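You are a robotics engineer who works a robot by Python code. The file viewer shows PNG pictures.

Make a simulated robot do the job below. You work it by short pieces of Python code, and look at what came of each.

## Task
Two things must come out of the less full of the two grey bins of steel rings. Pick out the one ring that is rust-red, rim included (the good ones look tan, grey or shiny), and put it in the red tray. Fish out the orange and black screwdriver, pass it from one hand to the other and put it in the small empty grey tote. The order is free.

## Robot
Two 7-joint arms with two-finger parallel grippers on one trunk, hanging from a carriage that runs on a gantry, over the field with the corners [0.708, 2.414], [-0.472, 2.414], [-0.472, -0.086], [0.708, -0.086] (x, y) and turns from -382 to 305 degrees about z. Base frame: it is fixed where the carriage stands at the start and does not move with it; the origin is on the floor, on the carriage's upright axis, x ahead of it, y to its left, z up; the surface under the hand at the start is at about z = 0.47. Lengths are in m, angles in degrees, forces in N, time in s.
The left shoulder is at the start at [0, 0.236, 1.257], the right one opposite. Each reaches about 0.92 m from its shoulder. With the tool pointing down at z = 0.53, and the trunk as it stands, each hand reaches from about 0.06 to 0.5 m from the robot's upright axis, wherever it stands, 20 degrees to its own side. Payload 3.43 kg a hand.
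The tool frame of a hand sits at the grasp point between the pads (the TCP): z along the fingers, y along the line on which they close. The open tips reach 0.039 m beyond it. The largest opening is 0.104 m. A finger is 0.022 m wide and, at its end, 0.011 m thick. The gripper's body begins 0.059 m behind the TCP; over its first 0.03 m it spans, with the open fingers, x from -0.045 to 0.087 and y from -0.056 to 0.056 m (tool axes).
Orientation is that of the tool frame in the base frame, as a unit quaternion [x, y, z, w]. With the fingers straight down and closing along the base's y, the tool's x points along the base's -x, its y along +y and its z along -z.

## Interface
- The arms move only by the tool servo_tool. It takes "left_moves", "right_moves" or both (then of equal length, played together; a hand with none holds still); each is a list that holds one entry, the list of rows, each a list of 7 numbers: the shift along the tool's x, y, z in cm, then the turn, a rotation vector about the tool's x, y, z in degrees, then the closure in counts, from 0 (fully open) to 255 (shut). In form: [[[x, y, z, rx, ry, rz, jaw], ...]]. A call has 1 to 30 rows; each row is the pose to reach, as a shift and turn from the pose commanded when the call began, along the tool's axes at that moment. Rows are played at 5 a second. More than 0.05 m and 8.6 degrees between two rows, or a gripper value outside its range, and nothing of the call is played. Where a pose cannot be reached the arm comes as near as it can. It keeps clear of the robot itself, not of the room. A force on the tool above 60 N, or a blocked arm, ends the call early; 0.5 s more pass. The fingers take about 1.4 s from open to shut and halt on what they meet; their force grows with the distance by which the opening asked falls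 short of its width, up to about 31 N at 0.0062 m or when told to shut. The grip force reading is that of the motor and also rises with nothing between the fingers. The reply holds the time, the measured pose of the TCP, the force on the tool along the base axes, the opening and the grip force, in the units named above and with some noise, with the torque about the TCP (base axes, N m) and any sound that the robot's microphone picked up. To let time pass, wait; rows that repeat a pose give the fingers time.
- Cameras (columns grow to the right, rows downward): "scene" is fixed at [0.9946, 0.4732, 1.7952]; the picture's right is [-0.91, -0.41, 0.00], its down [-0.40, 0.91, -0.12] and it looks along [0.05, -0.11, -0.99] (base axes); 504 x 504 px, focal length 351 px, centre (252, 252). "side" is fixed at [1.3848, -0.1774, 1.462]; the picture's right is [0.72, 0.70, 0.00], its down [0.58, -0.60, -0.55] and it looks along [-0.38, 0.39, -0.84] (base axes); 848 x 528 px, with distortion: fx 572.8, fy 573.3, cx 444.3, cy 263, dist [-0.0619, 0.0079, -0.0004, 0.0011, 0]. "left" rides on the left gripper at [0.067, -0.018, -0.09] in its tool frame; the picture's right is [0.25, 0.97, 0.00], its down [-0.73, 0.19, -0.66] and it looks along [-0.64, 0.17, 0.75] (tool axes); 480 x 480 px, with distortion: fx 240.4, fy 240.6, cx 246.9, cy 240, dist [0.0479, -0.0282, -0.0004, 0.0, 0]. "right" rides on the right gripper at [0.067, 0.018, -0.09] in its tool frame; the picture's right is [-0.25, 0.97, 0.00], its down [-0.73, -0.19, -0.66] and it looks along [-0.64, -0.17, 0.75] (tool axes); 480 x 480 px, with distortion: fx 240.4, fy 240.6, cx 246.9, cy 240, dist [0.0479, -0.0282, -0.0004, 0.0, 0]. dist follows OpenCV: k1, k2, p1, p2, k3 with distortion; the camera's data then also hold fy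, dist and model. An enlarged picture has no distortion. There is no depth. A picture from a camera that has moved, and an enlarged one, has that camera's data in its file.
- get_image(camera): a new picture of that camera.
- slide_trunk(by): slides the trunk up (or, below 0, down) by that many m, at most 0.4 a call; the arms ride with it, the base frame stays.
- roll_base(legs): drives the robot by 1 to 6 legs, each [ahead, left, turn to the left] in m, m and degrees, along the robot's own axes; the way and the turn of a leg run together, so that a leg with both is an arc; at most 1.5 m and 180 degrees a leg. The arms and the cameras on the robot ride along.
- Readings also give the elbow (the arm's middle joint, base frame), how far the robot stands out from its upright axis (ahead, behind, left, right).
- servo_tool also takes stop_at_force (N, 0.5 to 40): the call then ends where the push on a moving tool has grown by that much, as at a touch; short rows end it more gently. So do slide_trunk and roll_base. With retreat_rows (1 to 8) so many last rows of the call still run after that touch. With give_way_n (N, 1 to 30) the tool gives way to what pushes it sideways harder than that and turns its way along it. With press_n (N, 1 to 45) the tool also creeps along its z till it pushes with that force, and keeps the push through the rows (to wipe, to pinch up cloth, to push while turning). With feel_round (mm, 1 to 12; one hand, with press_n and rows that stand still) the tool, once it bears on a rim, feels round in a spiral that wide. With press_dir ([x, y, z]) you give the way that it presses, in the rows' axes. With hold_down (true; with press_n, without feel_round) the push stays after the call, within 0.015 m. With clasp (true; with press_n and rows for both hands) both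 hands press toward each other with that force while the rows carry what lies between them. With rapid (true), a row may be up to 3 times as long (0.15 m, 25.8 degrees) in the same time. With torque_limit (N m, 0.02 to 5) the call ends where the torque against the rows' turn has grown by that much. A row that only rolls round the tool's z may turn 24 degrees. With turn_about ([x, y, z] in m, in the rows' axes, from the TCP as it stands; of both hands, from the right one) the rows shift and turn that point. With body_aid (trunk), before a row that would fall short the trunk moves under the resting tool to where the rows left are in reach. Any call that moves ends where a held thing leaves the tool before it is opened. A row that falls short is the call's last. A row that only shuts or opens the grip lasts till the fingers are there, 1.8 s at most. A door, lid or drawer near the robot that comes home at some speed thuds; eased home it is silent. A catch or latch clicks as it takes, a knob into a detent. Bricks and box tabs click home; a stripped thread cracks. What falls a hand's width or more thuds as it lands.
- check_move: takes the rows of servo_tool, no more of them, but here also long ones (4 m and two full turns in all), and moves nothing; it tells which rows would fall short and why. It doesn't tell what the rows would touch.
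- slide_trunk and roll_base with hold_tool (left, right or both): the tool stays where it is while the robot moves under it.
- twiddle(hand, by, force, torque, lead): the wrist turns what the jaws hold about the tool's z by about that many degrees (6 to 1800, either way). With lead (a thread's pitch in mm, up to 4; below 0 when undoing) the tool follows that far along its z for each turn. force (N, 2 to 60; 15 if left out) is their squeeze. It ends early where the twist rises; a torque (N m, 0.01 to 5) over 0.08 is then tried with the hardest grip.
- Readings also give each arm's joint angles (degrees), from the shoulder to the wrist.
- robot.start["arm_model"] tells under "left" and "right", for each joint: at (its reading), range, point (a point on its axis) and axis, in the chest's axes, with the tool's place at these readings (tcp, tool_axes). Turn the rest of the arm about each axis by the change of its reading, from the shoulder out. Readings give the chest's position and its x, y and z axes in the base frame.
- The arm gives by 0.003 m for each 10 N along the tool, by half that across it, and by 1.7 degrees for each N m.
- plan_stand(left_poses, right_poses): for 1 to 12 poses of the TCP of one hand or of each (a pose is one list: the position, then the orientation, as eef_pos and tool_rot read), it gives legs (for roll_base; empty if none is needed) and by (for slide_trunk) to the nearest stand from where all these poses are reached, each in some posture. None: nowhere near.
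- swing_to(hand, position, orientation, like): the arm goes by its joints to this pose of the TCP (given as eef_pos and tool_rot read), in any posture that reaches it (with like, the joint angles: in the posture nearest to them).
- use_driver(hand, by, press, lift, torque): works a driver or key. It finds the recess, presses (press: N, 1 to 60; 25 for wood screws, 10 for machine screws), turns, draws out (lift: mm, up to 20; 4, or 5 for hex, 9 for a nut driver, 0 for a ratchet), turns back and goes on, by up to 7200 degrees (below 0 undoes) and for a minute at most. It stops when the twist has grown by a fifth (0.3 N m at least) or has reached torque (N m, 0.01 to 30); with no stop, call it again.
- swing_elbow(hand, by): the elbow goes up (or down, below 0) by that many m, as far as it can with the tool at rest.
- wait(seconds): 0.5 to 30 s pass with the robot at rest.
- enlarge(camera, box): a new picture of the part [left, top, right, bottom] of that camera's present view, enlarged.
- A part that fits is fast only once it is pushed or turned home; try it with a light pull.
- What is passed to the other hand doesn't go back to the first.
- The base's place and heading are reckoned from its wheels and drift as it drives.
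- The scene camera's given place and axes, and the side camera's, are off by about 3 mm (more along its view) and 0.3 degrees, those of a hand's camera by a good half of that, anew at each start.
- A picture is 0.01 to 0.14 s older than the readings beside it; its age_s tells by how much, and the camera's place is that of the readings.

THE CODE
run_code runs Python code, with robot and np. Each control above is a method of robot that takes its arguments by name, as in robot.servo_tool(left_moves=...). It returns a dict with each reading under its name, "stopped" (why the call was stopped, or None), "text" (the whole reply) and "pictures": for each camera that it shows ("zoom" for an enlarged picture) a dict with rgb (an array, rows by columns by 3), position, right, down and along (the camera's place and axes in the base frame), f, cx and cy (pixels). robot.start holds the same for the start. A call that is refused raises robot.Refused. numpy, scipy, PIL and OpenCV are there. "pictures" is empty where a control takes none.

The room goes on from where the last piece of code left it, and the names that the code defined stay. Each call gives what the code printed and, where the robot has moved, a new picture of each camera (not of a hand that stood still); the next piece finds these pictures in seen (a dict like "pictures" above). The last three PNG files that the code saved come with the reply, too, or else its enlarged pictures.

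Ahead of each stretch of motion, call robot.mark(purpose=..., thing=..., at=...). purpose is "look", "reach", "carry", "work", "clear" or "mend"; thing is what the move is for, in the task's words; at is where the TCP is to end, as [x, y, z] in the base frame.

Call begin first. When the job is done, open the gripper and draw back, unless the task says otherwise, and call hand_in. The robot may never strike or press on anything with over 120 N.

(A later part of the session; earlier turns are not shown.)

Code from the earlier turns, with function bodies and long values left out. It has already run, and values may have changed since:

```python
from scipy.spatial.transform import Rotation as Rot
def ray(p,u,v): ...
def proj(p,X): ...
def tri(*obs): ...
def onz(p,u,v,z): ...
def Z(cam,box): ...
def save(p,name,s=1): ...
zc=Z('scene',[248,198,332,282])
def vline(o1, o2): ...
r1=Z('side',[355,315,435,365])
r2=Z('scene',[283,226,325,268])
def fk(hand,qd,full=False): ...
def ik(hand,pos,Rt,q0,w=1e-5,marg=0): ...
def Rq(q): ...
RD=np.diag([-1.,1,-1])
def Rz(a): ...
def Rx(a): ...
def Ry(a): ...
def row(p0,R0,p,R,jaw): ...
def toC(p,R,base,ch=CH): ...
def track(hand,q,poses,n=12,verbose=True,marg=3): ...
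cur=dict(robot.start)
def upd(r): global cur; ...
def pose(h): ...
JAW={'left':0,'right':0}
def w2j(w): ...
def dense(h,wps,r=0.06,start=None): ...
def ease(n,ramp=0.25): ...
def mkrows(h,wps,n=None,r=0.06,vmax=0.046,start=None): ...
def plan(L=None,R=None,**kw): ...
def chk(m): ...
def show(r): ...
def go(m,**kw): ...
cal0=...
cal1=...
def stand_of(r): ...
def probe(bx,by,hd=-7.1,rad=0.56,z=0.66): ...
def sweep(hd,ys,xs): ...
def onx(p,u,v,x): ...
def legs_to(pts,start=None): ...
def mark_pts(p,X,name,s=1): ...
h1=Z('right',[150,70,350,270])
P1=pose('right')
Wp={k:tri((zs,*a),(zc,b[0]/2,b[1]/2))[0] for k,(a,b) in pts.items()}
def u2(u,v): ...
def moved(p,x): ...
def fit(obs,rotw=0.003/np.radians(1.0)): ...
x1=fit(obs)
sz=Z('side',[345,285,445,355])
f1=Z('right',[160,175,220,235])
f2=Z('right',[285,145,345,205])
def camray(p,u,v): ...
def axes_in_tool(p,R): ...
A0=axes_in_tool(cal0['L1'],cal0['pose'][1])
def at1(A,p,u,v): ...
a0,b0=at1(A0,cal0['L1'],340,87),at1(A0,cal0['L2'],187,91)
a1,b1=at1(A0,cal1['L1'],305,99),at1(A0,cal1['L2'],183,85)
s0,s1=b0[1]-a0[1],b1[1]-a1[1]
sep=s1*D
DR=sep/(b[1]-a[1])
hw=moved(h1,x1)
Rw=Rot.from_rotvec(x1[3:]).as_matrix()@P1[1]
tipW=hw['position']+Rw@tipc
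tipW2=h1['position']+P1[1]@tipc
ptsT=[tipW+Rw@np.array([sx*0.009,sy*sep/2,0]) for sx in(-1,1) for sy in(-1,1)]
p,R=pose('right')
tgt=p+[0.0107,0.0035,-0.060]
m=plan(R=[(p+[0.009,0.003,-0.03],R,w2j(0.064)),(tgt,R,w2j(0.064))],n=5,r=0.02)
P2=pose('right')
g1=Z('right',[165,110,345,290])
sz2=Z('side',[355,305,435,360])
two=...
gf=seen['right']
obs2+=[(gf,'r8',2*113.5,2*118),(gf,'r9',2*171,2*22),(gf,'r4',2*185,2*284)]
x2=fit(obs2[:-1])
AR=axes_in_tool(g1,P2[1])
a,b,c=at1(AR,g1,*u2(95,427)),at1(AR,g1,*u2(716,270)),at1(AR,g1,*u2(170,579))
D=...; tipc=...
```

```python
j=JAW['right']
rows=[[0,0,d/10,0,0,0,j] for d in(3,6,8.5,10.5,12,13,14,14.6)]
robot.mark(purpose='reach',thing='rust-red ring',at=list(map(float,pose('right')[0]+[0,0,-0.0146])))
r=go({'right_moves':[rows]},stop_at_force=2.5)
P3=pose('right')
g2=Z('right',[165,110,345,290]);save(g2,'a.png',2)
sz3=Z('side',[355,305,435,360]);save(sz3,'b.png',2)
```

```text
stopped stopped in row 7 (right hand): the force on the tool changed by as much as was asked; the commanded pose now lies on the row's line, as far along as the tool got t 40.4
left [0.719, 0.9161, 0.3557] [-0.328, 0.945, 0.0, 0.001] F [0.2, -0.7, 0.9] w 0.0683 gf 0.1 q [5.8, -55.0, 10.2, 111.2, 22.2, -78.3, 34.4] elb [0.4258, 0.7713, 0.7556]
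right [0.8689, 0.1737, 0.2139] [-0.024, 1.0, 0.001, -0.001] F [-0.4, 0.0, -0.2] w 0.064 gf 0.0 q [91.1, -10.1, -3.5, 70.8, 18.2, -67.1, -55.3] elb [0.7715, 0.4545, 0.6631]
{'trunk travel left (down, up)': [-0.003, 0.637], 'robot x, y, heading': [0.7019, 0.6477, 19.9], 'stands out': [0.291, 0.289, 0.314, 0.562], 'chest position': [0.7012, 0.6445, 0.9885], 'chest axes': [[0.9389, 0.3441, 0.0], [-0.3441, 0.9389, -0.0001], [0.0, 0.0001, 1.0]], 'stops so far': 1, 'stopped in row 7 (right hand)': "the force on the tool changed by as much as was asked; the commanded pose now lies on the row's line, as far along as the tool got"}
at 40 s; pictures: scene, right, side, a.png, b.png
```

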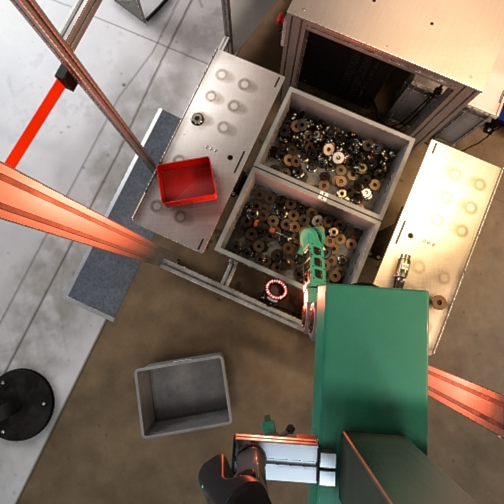

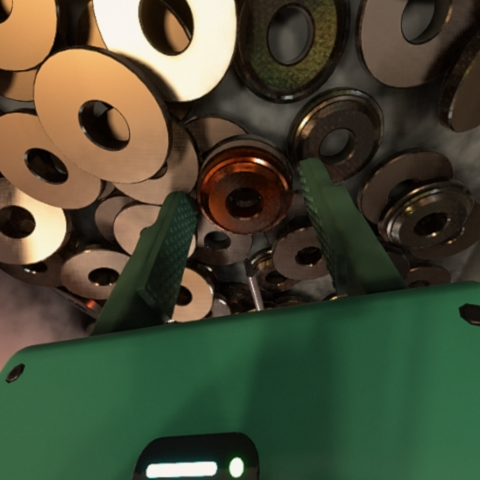

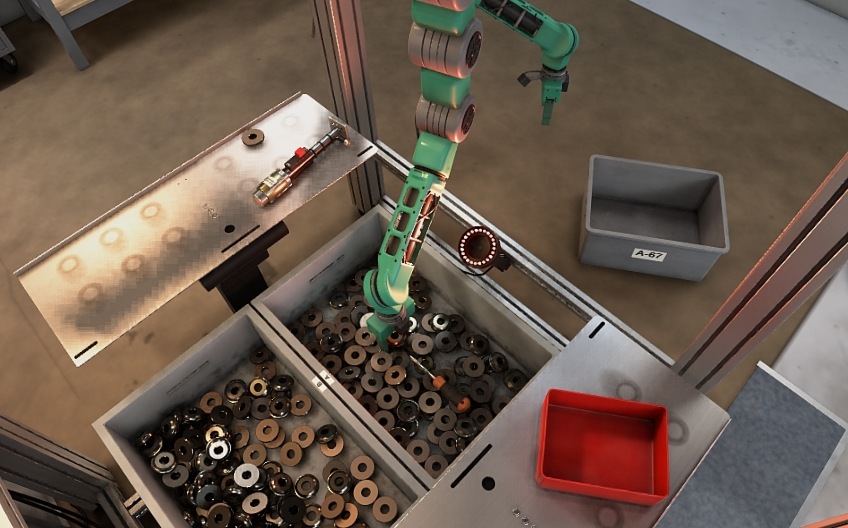

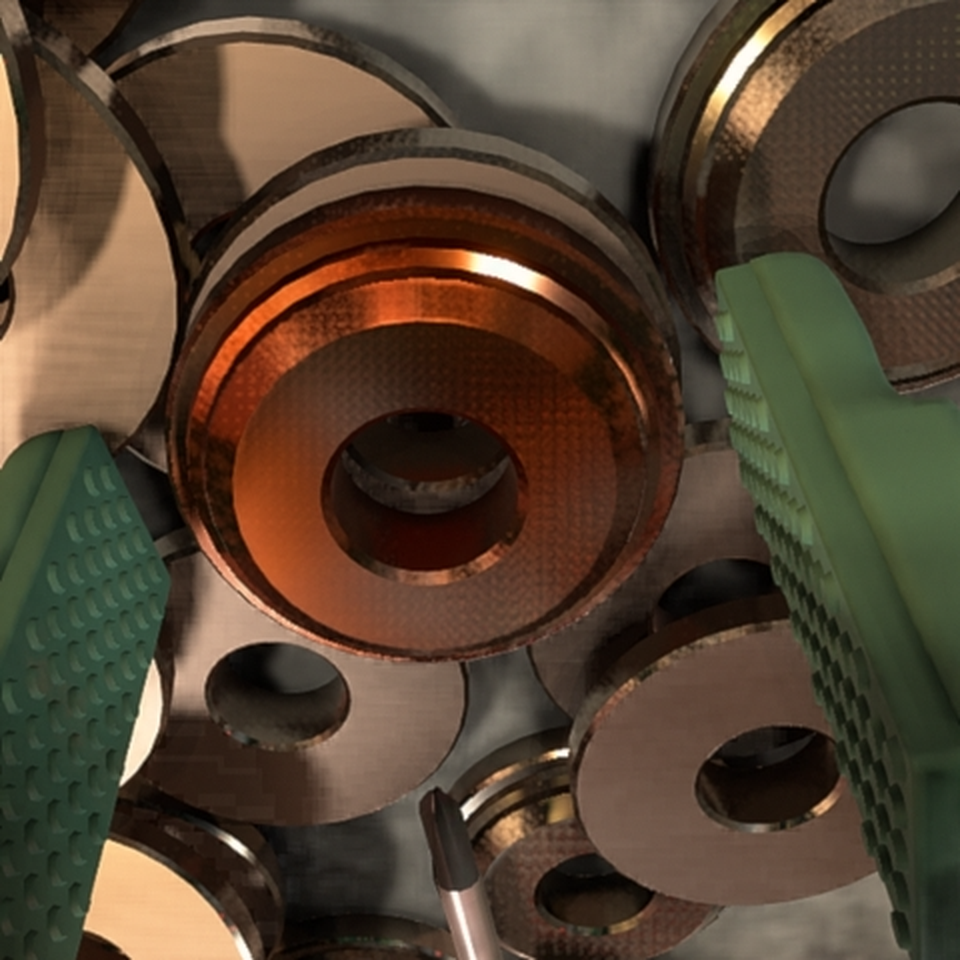

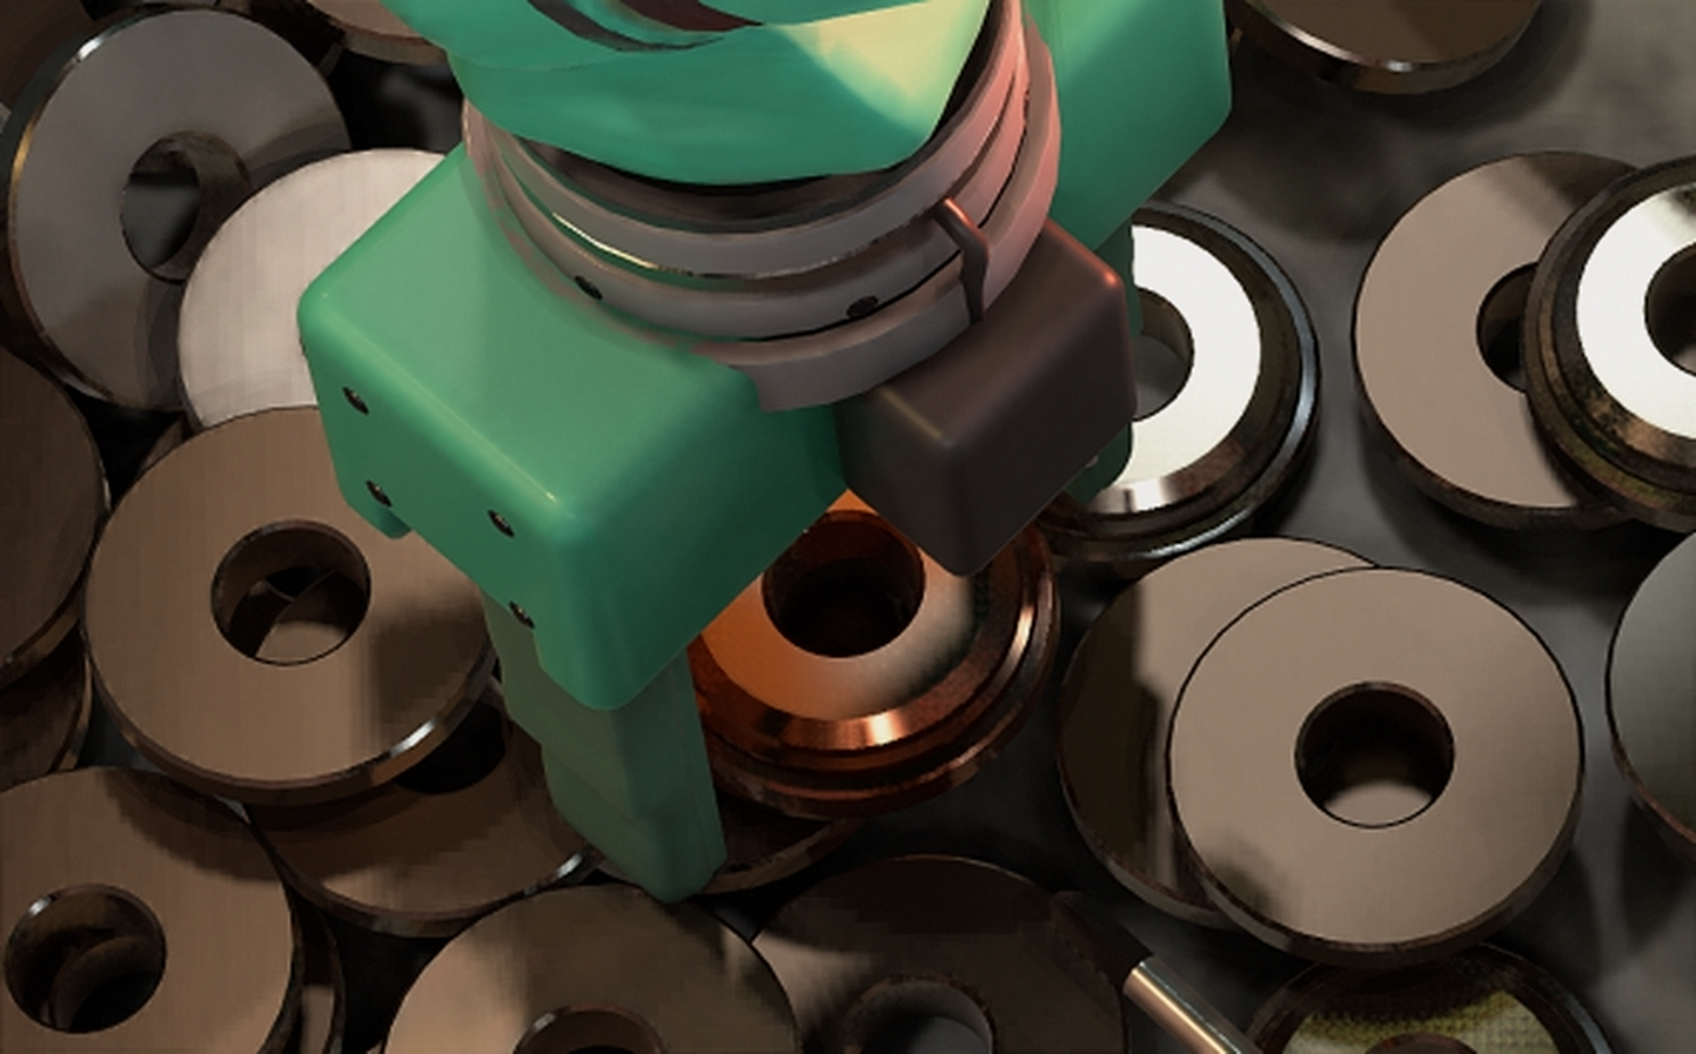

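```python
jc=round(w2j(0.044))
robot.mark(purpose='reach',thing='rust-red ring',at=list(map(float,pose('right')[0])))
r=go({'right_moves':[[[0,0,0.03,0,0,0,w2j(0.058)],[0,0,0.08,0,0,0,w2j(0.05)],[0,0,0.08,0,0,0,jc],[0,0,0.08,0,0,0,jc]]]})
g3=Z('right',[165,110,345,290]);save(g3,'a.png',2)
```

```text
stopped None t 42.3
left [0.719, 0.9162, 0.3557] [-0.328, 0.945, 0.0, 0.001] F [-0.9, -0.5, -0.1] w 0.0683 gf 0.1 q [5.8, -55.0, 10.2, 111.2, 22.2, -78.3, 34.4] elb [0.4258, 0.7713, 0.7556]
right [0.8687, 0.174, 0.2134] [-0.025, 1.0, 0.002, -0.001] F [0.4, -0.5, 0.6] w 0.0539 gf 29.8 q [90.9, -10.0, -3.6, 70.5, 18.1, -66.9, -55.2] elb [0.7721, 0.4522, 0.6653]
{'trunk travel left (down, up)': [-0.003, 0.637], 'robot x, y, heading': [0.7019, 0.6477, 19.9], 'stands out': [0.291, 0.289, 0.314, 0.562], 'chest position': [0.7012, 0.6446, 0.9885], 'chest axes': [[0.9389, 0.3441, 0.0], [-0.3441, 0.9389, 0.0], [0.0, 0.0, 1.0]], 'stops so far': 1}
at 42 s; pictures: scene, right, side, a.png
```

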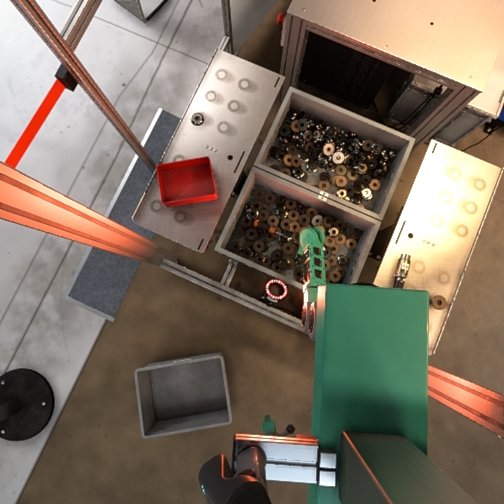

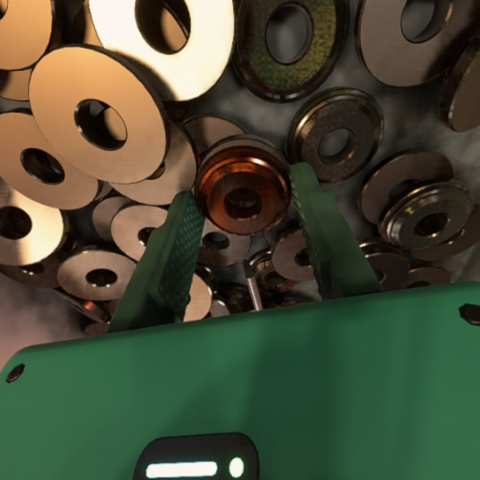

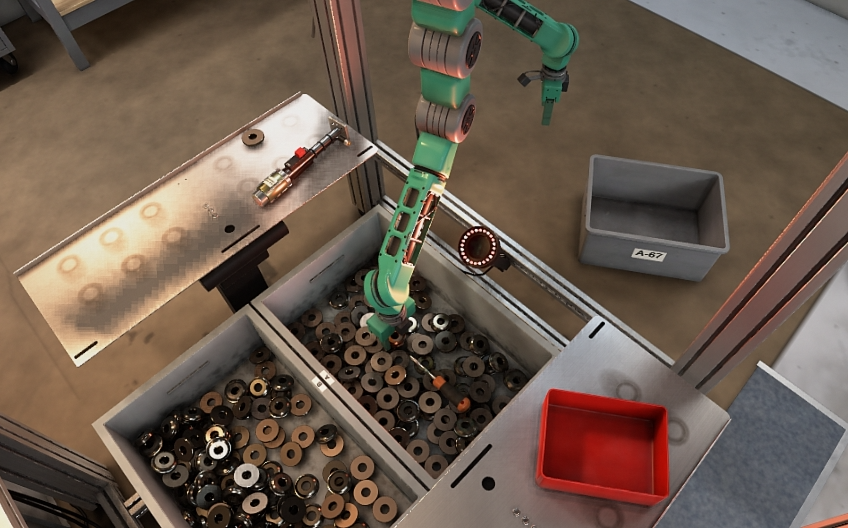

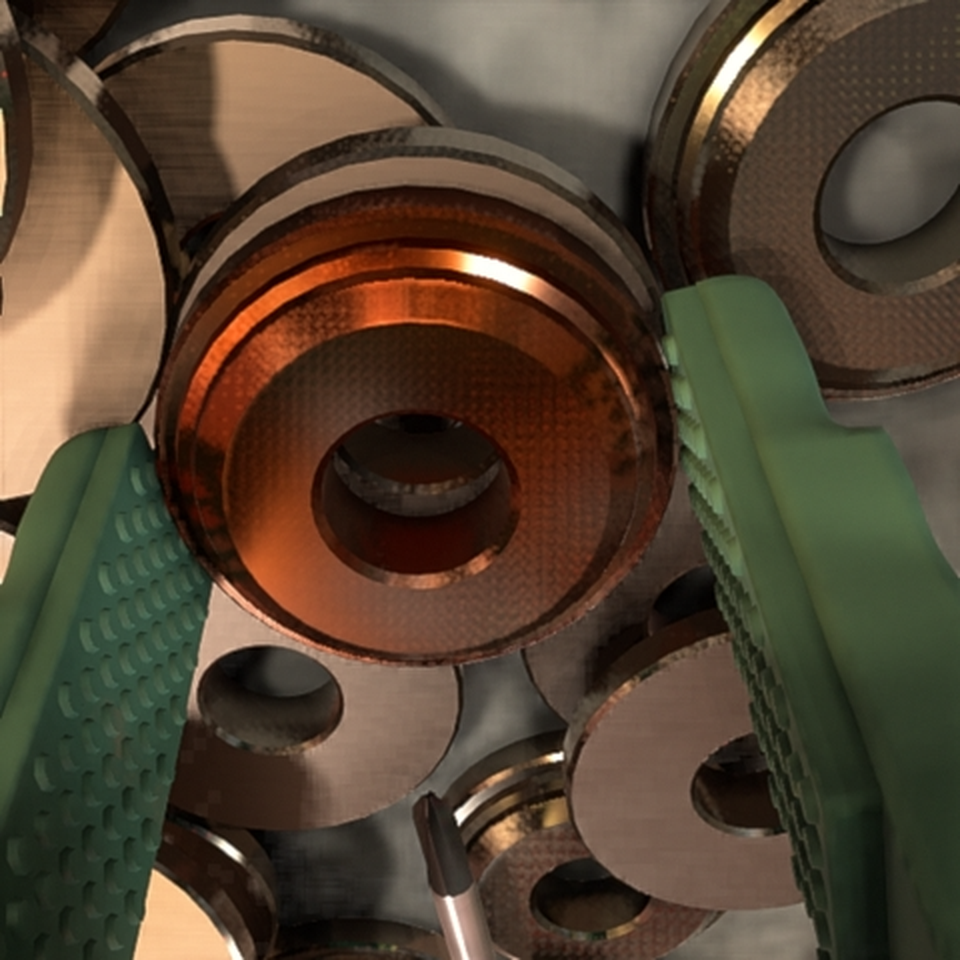

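```python
robot.mark(purpose='carry',thing='rust-red ring',at=[1.375,0.18,0.513])
r=go({'right_moves':[[[0,0,-d,0,0,0,jc] for d in(0.3,1.0,2.0,3.0,3.5)]]})
g4=Z('right',[165,110,345,290]);save(g4,'a.png',2)
sz4=Z('side',[355,300,435,355]);save(sz4,'b.png')
```

```text
stopped None t 43.6
left [0.7189, 0.9164, 0.3558] [-0.328, 0.945, 0.0, 0.001] F [0.2, -0.2, -0.3] w 0.0683 gf 0.0 q [5.8, -55.0, 10.2, 111.2, 22.2, -78.3, 34.5] elb [0.4258, 0.7713, 0.7556]
right [0.8675, 0.1739, 0.2474] [-0.025, 1.0, 0.002, -0.001] F [-0.6, -1.4, -2.1] w 0.0539 gf 29.7 q [91.1, -15.7, -0.6, 79.1, 20.5, -74.1, -53.1] elb [0.7651, 0.4767, 0.6684]
{'trunk travel left (down, up)': [-0.003, 0.637], 'robot x, y, heading': [0.7019, 0.6477, 19.9], 'stands out': [0.291, 0.289, 0.314, 0.561], 'chest position': [0.7012, 0.6447, 0.9885], 'chest axes': [[0.9389, 0.3441, 0.0], [-0.3441, 0.9389, 0.0001], [0.0, -0.0001, 1.0]], 'stops so far': 1}
at 44 s; pictures: scene, right, side, a.png, b.png
```

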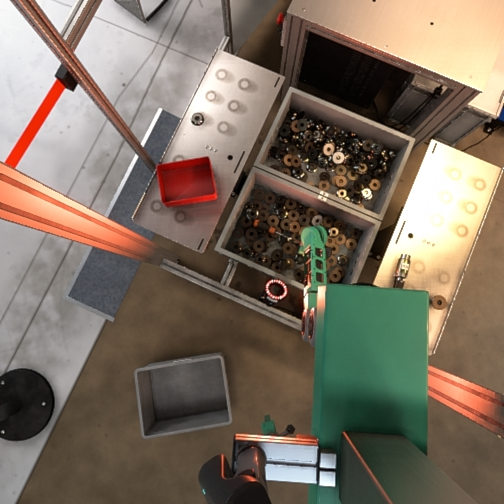

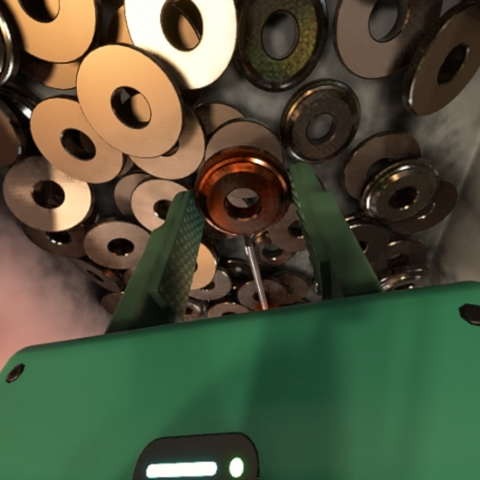

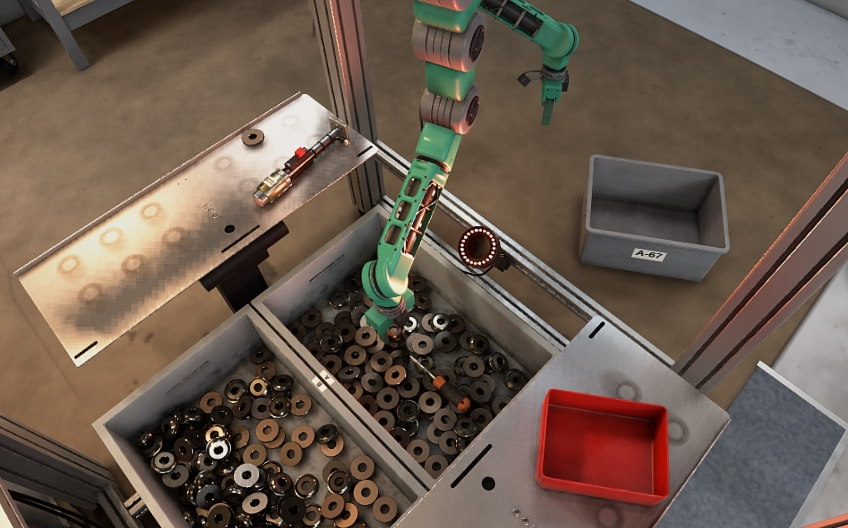

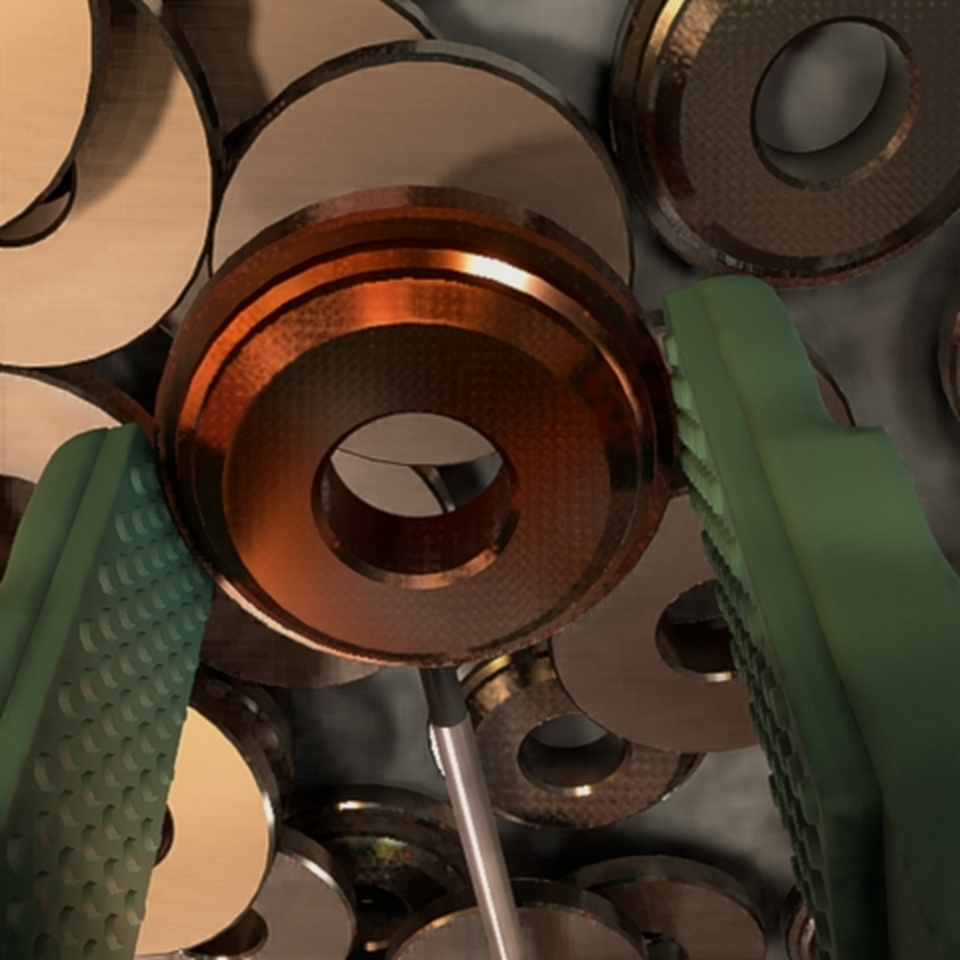

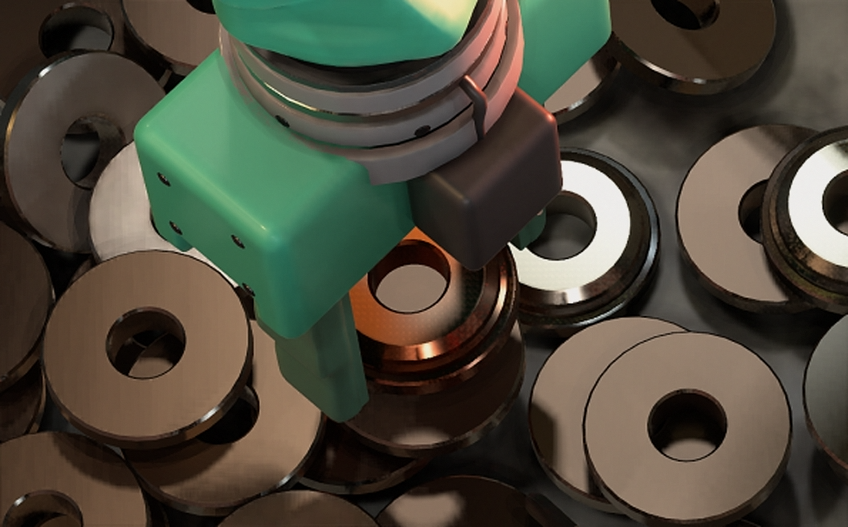

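```python
p,R=pose('right')
wp=[([0.90,0.174,0.36],R,jc),([1.17,0.175,0.60],R,jc),([1.35,0.1765,0.635],R,jc),([1.362,0.1765,0.525],R,jc)]
m=plan(R=wp,r=0.06,vmax=0.042)
X=p+(R@np.array(m['right_moves'][0])[:,:3].T).T/100;print(np.round(X,3))
t=chk(m)
if 'every row' in t:
    robot.mark(purpose='carry',thing='rust-red ring',at=[1.362,0.1765,0.51])
    r=go(m)
    save(Z('side',[500,340,740,520]),'a.png')
```

```text
[[0.87  0.174 0.257]
 [0.875 0.174 0.273]
 [0.882 0.174 0.296]
 [0.891 0.174 0.325]
 [0.908 0.174 0.358]
 [0.933 0.174 0.389]
 [0.963 0.174 0.416]
 [0.994 0.174 0.443]
 [1.025 0.174 0.471]
 [1.055 0.175 0.498]
 [1.086 0.175 0.525]
 [1.116 0.175 0.552]
 [1.148 0.175 0.578]
 [1.182 0.175 0.597]
 [1.22  0.175 0.61 ]
 [1.261 0.176 0.618]
 [1.3   0.176 0.625]
 [1.332 0.176 0.621]
 [1.35  0.176 0.601]
 [1.357 0.176 0.575]
 [1.359 0.177 0.551]
 [1.361 0.177 0.535]
 [1.362 0.177 0.525]]
23 rows: every row is in reach
stopped None t 48.6
left [0.7187, 0.9164, 0.3557] [-0.328, 0.945, 0.0, 0.001] F [0.4, -0.1, 0.6] w 0.0683 gf 0.1 q [5.8, -55.5, 10.4, 111.9, 22.4, -78.8, 34.6] elb [0.4242, 0.7699, 0.7522]
right [1.3624, 0.1793, 0.5267] [-0.025, 1.0, 0.0, 0.001] F [0.3, 0.5, -1.5] w 0.0539 gf 30.2 q [43.1, 41.6, 7.9, 38.9, 34.1, -107.2, 8.3] elb [1.0157, 0.3276, 0.788]
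{'trunk travel left (down, up)': [-0.003, 0.637], 'robot x, y, heading': [0.7019, 0.6477, 19.9], 'stands out': [0.515, 0.29, 0.314, 0.727], 'chest position': [0.701, 0.6465, 0.9865], 'chest axes': [[0.9389, 0.3441, -0.0001], [-0.3441, 0.9389, 0.0002], [0.0002, -0.0001, 1.0]], 'stops so far': 1}
at 49 s; pictures: scene, right, side, a.png
```

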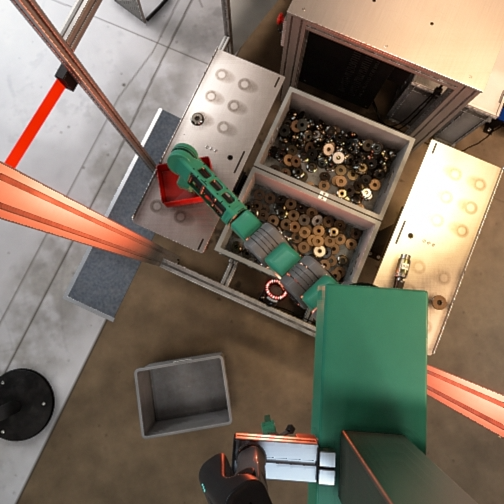

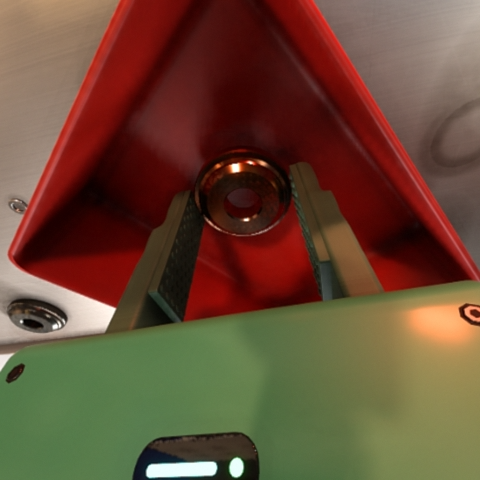

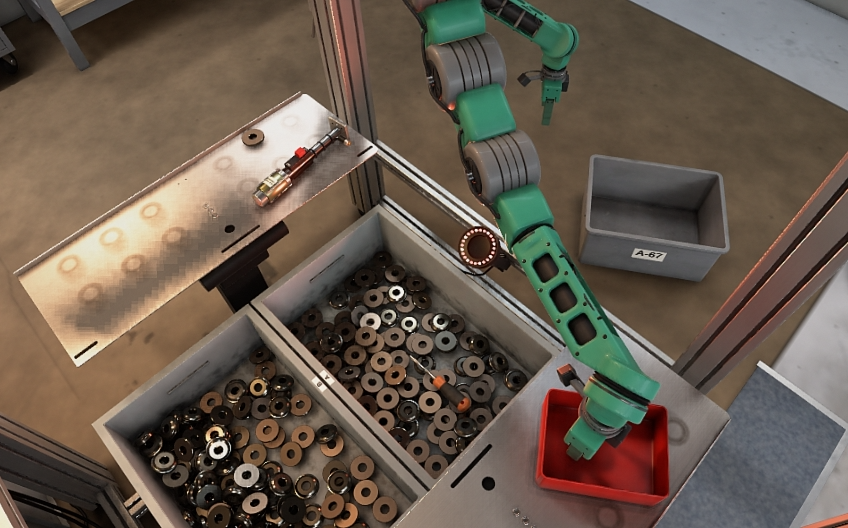

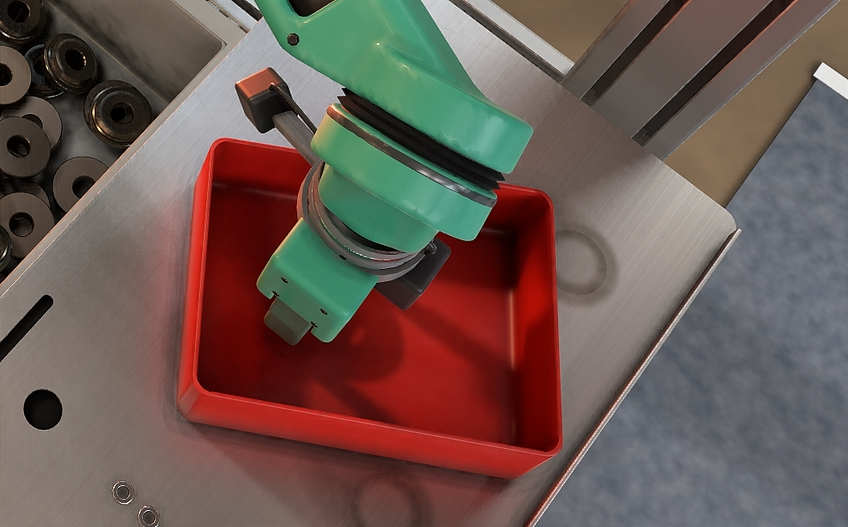

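```python
robot.mark(purpose='carry',thing='rust-red ring',at=[1.362,0.179,0.51])
r=go({'right_moves':[[[0,0,d/10,0,0,0,jc] for d in(4,8,11,13.5,15.5,17.5,19.5,21.5,23.5,25.5)]]},stop_at_force=3)
save(Z('right',[165,110,345,290]),'a.png')
```

```text
stopped stopped in row 10 (right hand): the force on the tool changed by as much as was asked; the commanded pose now lies on the row's line, as far along as the tool got t 51.0
left [0.7186, 0.9165, 0.3557] [-0.328, 0.945, 0.0, 0.001] F [-1.0, -0.2, 0.1] w 0.0683 gf 0.1 q [5.8, -55.5, 10.4, 111.9, 22.4, -78.8, 34.6] elb [0.4242, 0.7699, 0.7522]
right [1.3615, 0.1799, 0.5056] [-0.025, 1.0, 0.0, 0.001] F [-0.5, 0.3, -1.3] w 0.0539 gf 29.2 q [43.0, 43.3, 5.4, 36.3, 31.9, -102.4, 6.1] elb [1.0181, 0.3249, 0.7892]
{'trunk travel left (down, up)': [0.001, 0.641], 'robot x, y, heading': [0.7019, 0.6477, 19.9], 'stands out': [0.514, 0.29, 0.314, 0.725], 'chest position': [0.7009, 0.6466, 0.9864], 'chest axes': [[0.9389, 0.3441, -0.0001], [-0.3441, 0.9389, 0.0002], [0.0002, -0.0001, 1.0]], 'stops so far': 1, 'stopped in row 10 (right hand)': "the force on the tool changed by as much as was asked; the commanded pose now lies on the row's line, as far along as the tool got"}
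at 51 s; pictures: scene, right, side, a.png
```

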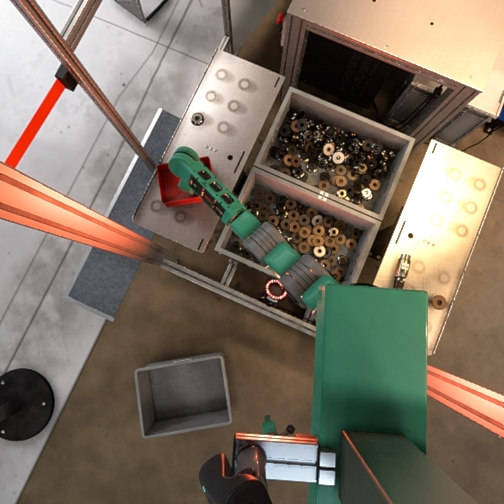

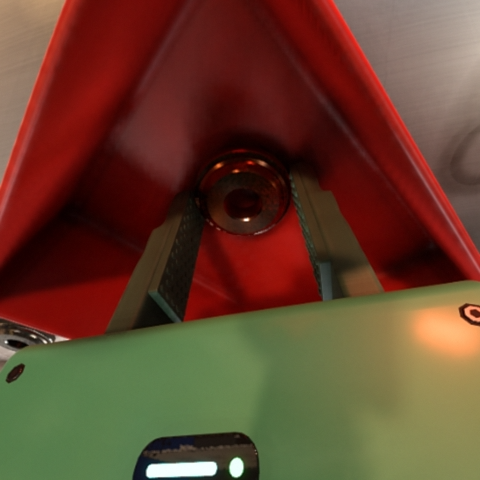

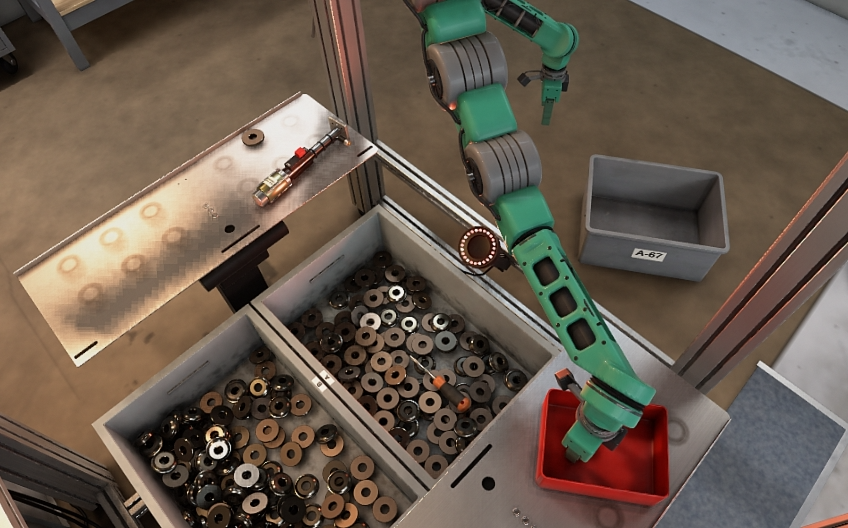

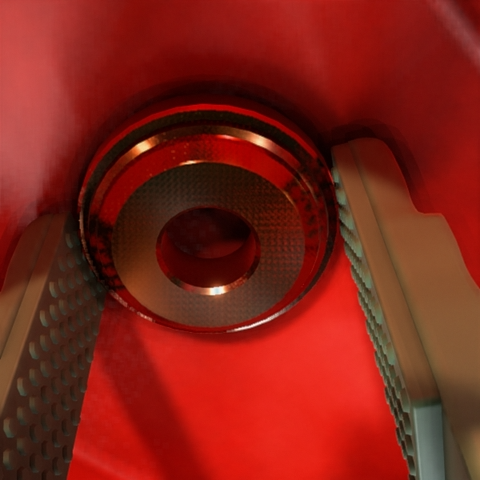

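```python
jo=round(w2j(0.064))
p,R=pose('right')
robot.mark(purpose='clear',thing='rust-red ring',at=list(map(float,p+[0,0,0.002])))
r=go({'right_moves':[[[0,0,-0.05,0,0,0,jo],[0,0,-0.1,0,0,0,jo],[0,0,-0.18,0,0,0,jo]]]})
assert cur['right_grip_width']>0.06
OFFR=np.array([-0.0042,0.0065,0])
ax=Wp['sd_neck']-Wp['sd_tip'];ax/=np.linalg.norm(ax)
gW=Wp['sd_neck']+0.075*ax;gW[1]=0.1680;print(gW)
preS=np.r_[(gW-OFFR)[:2],0.275];Rs=Rz(-1)@RD;js=round(w2j(0.052))
p,R=pose('right')
wp=[([1.357,0.179,0.635],R,jo),([1.16,0.165,0.61],Rs,js),([preS[0],preS[1],0.46],Rs,js),(preS,Rs,js)]
m=plan(R=wp,r=0.05)
X=p+(R@np.array(m['right_moves'][0])[:,:3].T).T/100;print(np.round(X,3)[:14])
t=chk(m)
if 'every row' in t:
    robot.mark(purpose='reach',thing='orange and black screwdriver',at=list(map(float,np.r_[preS[:2],0.219])))
    r=go(m);P4=pose('right')
    k1=Z('right',[140,20,360,240]);save(k1,'a.png',2)
    sz5=Z('side',[400,345,500,420]);save(sz5,'b.png')
    save(Z('side',[500,340,740,520]),'c.png')
```

```text
stopped None t 52.2
left [0.7191, 0.9163, 0.3557] [-0.328, 0.945, 0.0, 0.001] F [-0.2, 0.3, 0.3] w 0.0683 gf 0.0 q [5.8, -55.5, 10.4, 111.8, 22.4, -78.8, 34.6] elb [0.4242, 0.7699, 0.7522]
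right [1.3609, 0.1783, 0.5055] [-0.025, 1.0, 0.0, 0.001] F [0.4, -0.1, 0.1] w 0.0644 gf 0.1 q [43.1, 43.2, 5.5, 36.4, 32.0, -102.7, 6.2] elb [1.0189, 0.3235, 0.7906]
{'trunk travel left (down, up)': [0.001, 0.641], 'robot x, y, heading': [0.7019, 0.6477, 19.9], 'stands out': [0.514, 0.29, 0.314, 0.726], 'chest position': [0.7012, 0.6464, 0.9864], 'chest axes': [[0.9389, 0.3442, 0.0], [-0.3442, 0.9389, 0.0], [0.0, 0.0, 1.0]], 'stops so far': 1}
[1.0893 0.168  0.1976]
[[1.361 0.178 0.517]
 [1.36  0.178 0.54 ]
 [1.359 0.179 0.572]
 [1.353 0.179 0.61 ]
 [1.329 0.177 0.628]
 [1.286 0.174 0.626]
 [1.241 0.171 0.62 ]
 [1.196 0.168 0.614]
 [1.161 0.165 0.594]
 [1.137 0.164 0.559]
 [1.119 0.163 0.517]
 [1.102 0.162 0.474]
 [1.094 0.162 0.43 ]
 [1.093 0.161 0.384]]
18 rows: every row is in reach
stopped None t 56.3
left [0.7191, 0.9161, 0.3557] [-0.328, 0.945, 0.0, 0.001] F [-0.1, -0.6, 0.3] w 0.0683 gf 0.0 q [5.8, -55.7, 10.5, 112.2, 22.5, -79.1, 34.7] elb [0.4175, 0.7698, 0.7539]
right [1.0935, 0.1609, 0.2774] [0.007, 1.0, 0.001, -0.002] F [0.0, 0.2, 0.1] w 0.0524 gf 0.0 q [60.4, 3.0, 7.8, 56.4, 22.6, -79.7, -16.7] elb [0.8381, 0.3787, 0.6733]
{'trunk travel left (down, up)': [0.001, 0.641], 'robot x, y, heading': [0.7019, 0.6477, 19.9], 'stands out': [0.291, 0.291, 0.314, 0.655], 'chest position': [0.6998, 0.6463, 0.9839], 'chest axes': [[0.9389, 0.3441, 0.0001], [-0.3441, 0.9389, -0.0001], [-0.0001, 0.0001, 1.0]], 'stops so far': 1}
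at 56 s; pictures: scene, right, side, a.png, b.png, c.png
```

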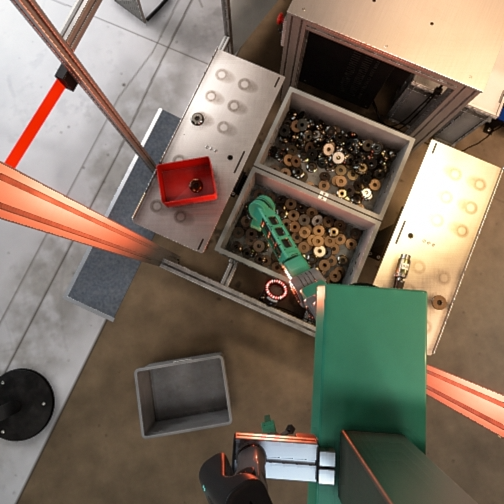

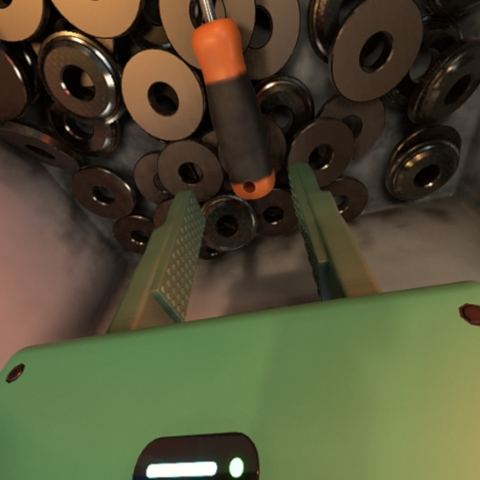

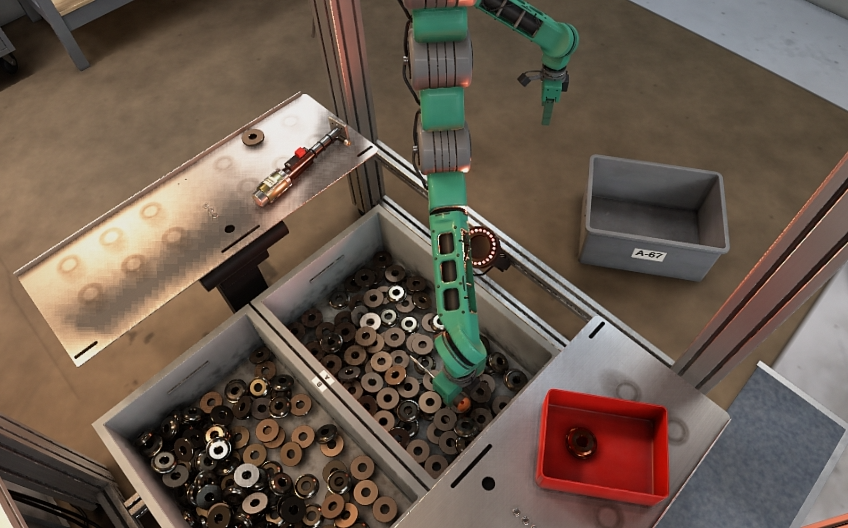

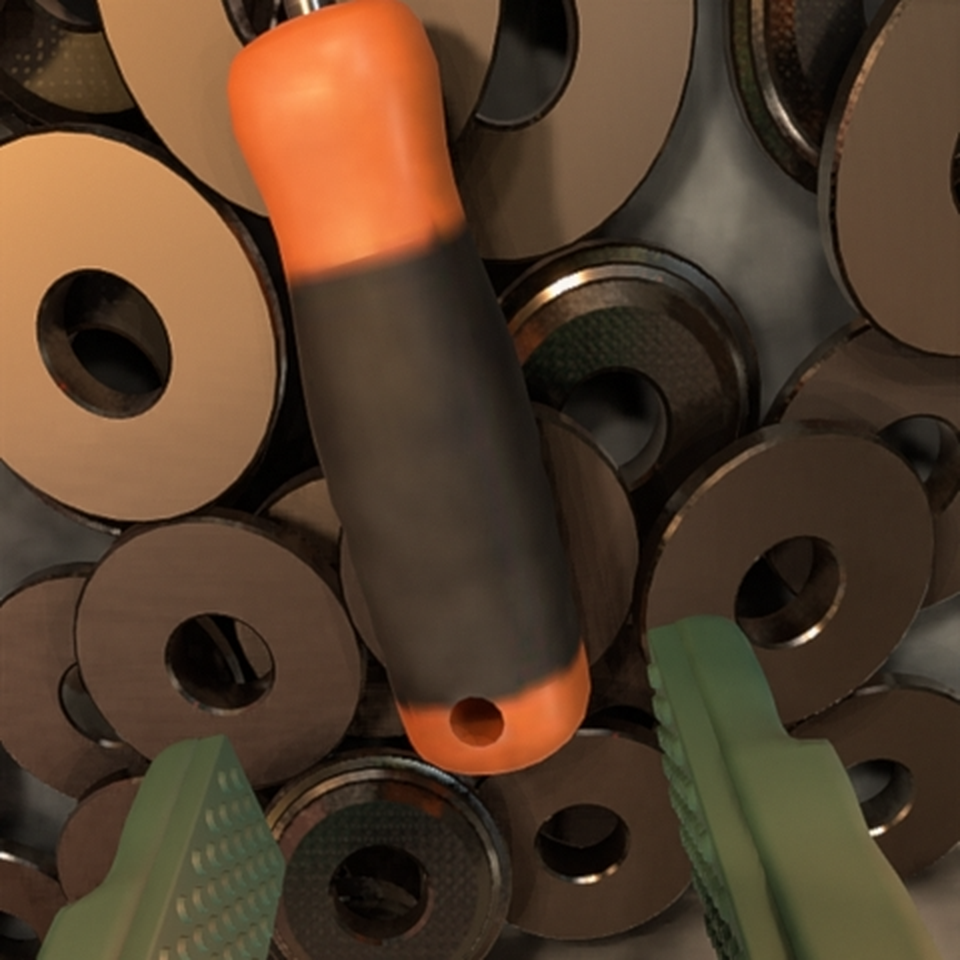

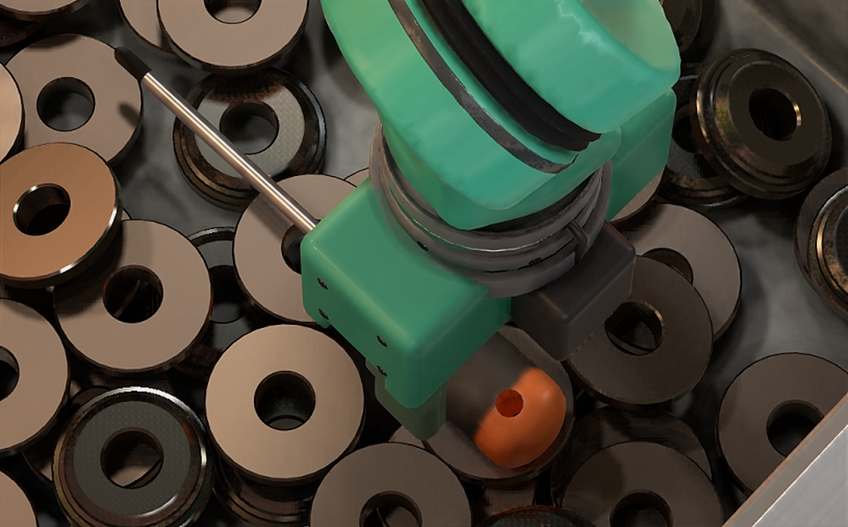

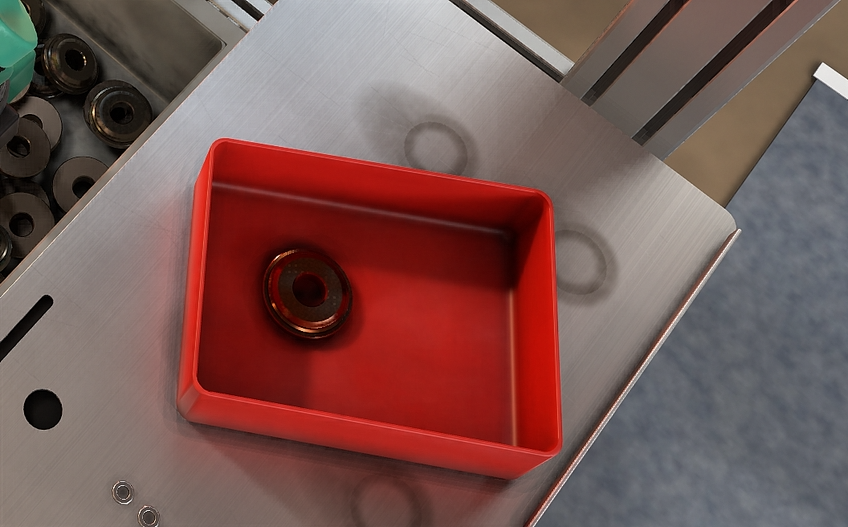

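```python
kf=seen['right']
Wp['n1']=tri((sz5,391,521),(zc,181/2,207/2))[0];print(Wp['n1'])
obs3=[(k1,'r5',105,342),(k1,'r11',787,591),(k1,'sd_hole',477,722),(kf,'r6',2*376,2*50),(k1,'n1',219,663)]
x3=fit(obs3,rotw=0.006/np.radians(1.0))
kw_=moved(k1,x3);Rw=Rot.from_rotvec(x3[3:]).as_matrix()@P4[1]
AR=axes_in_tool(k1,P4[1]);a,b,c=at1(AR,k1,*u2(224,737)),at1(AR,k1,*u2(646,633)),at1(AR,k1,*u2(284,868))
D=(0.0524+0.002)/(b[1]-a[1]);tipc=np.array([(a[0]+c[0])/2*D,(a[1]+b[1])/2*D,D]);tipW=kw_['position']+Rw@tipc;print(tipc,'tip world',tipW)
# handle silhouette
for nm,(l,rr,z) in {'collar':((229,95),(438,55),0.1905),'waist':((288,275),(468,225),0.192),'mid':((330,490),(543,440),0.196),'rear':((385,665),(578,615),0.199)}.items():
    L=onz(kw_,*u2(*l),z);Rr=onz(kw_,*u2(*rr),z);print(nm,(L+Rr)/2,np.linalg.norm(L-Rr))
print('butt',onz(kw_,*u2(495,774),0.205))
print('ring under the handle',tri((kw_,*u2(638,550)),(sz5,573,415)))
```

```text
[1.0972 0.1182 0.177 ]
shift [-0.0025  0.0071 -0.002 ] rot [ 0.1553  0.0142 -0.3534] rms 0.0003205591047861774
[-0.069  -0.0202  0.1206] tip world [1.0924 0.1654 0.2428]
collar [1.0231 0.1698 0.1905] 0.026903245368388666
waist [1.042  0.1693 0.192 ] 0.02546145298237403
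mid [1.0696 0.1693 0.196 ] 0.03277695385606872
rear [1.0967 0.1688 0.199 ] 0.03267025310578899
butt [1.1182 0.1655 0.205 ]
ring under the handle (array([1.1105, 0.198 , 0.1429]), [0.0016, 0.0016])
at 56 s; pictures: none, as the robot has not moved
```

```python
p,R=pose('right')
tg=p+[-0.003,0.0036,-0.0568]
path=[p+[-0.001,0.0012,-0.010],p+[-0.0026,0.003,-0.028],p+[-0.003,0.0036,-0.044],p+[-0.003,0.0036,-0.053],tg]
rows=[row(p,R,x,R,js) for x in path]
jh=round(w2j(0.02))
rows+=[row(p,R,tg+[0,0,-dz],R,j) for dz,j in((0.0,w2j(0.044)),(0.0012,w2j(0.034)),(0.0028,w2j(0.026)),(0.004,jh),(0.004,jh),(0.004,jh))]
robot.mark(purpose='reach',thing='orange and black screwdriver',at=list(map(float,tg+[0,0,-0.004])))
r=go({'right_moves':[rows]});P5=pose('right')
save(seen['right'] if False else r['pictures']['right'],'a.png',2)
save(Z('side',[400,345,500,420]),'b.png')
```

```text
stopped None t 59.2
left [0.7188, 0.9159, 0.3554] [-0.328, 0.945, 0.0, 0.001] F [0.3, 0.4, -0.4] w 0.0683 gf 0.1 q [5.8, -55.7, 10.5, 112.1, 22.5, -79.0, 34.7] elb [0.4175, 0.7698, 0.7539]
right [1.092, 0.1636, 0.2201] [0.008, 1.0, -0.001, -0.006] F [-3.3, 2.8, 10.5] w 0.0335 gf 28.9 q [60.1, 15.1, -0.2, 39.9, 17.3, -64.8, -21.3] elb [0.8737, 0.3468, 0.6843]
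{'trunk travel left (down, up)': [0.001, 0.641], 'robot x, y, heading': [0.7019, 0.6477, 19.9], 'stands out': [0.29, 0.291, 0.313, 0.652], 'chest position': [0.6995, 0.6462, 0.984], 'chest axes': [[0.9389, 0.3441, -0.0002], [-0.3441, 0.9389, -0.0001], [0.0001, 0.0002, 1.0]], 'stops so far': 1}
Traceback (most recent call last):
  File "code37", line 10, in <module>
    save(seen['right'] if False else r['pictures']['right'],'a.png',2)
                                     ~~~~~~~~~~~~~^^^^^^^^^
KeyError: 'right'
at 59 s; pictures: scene, right, side
```

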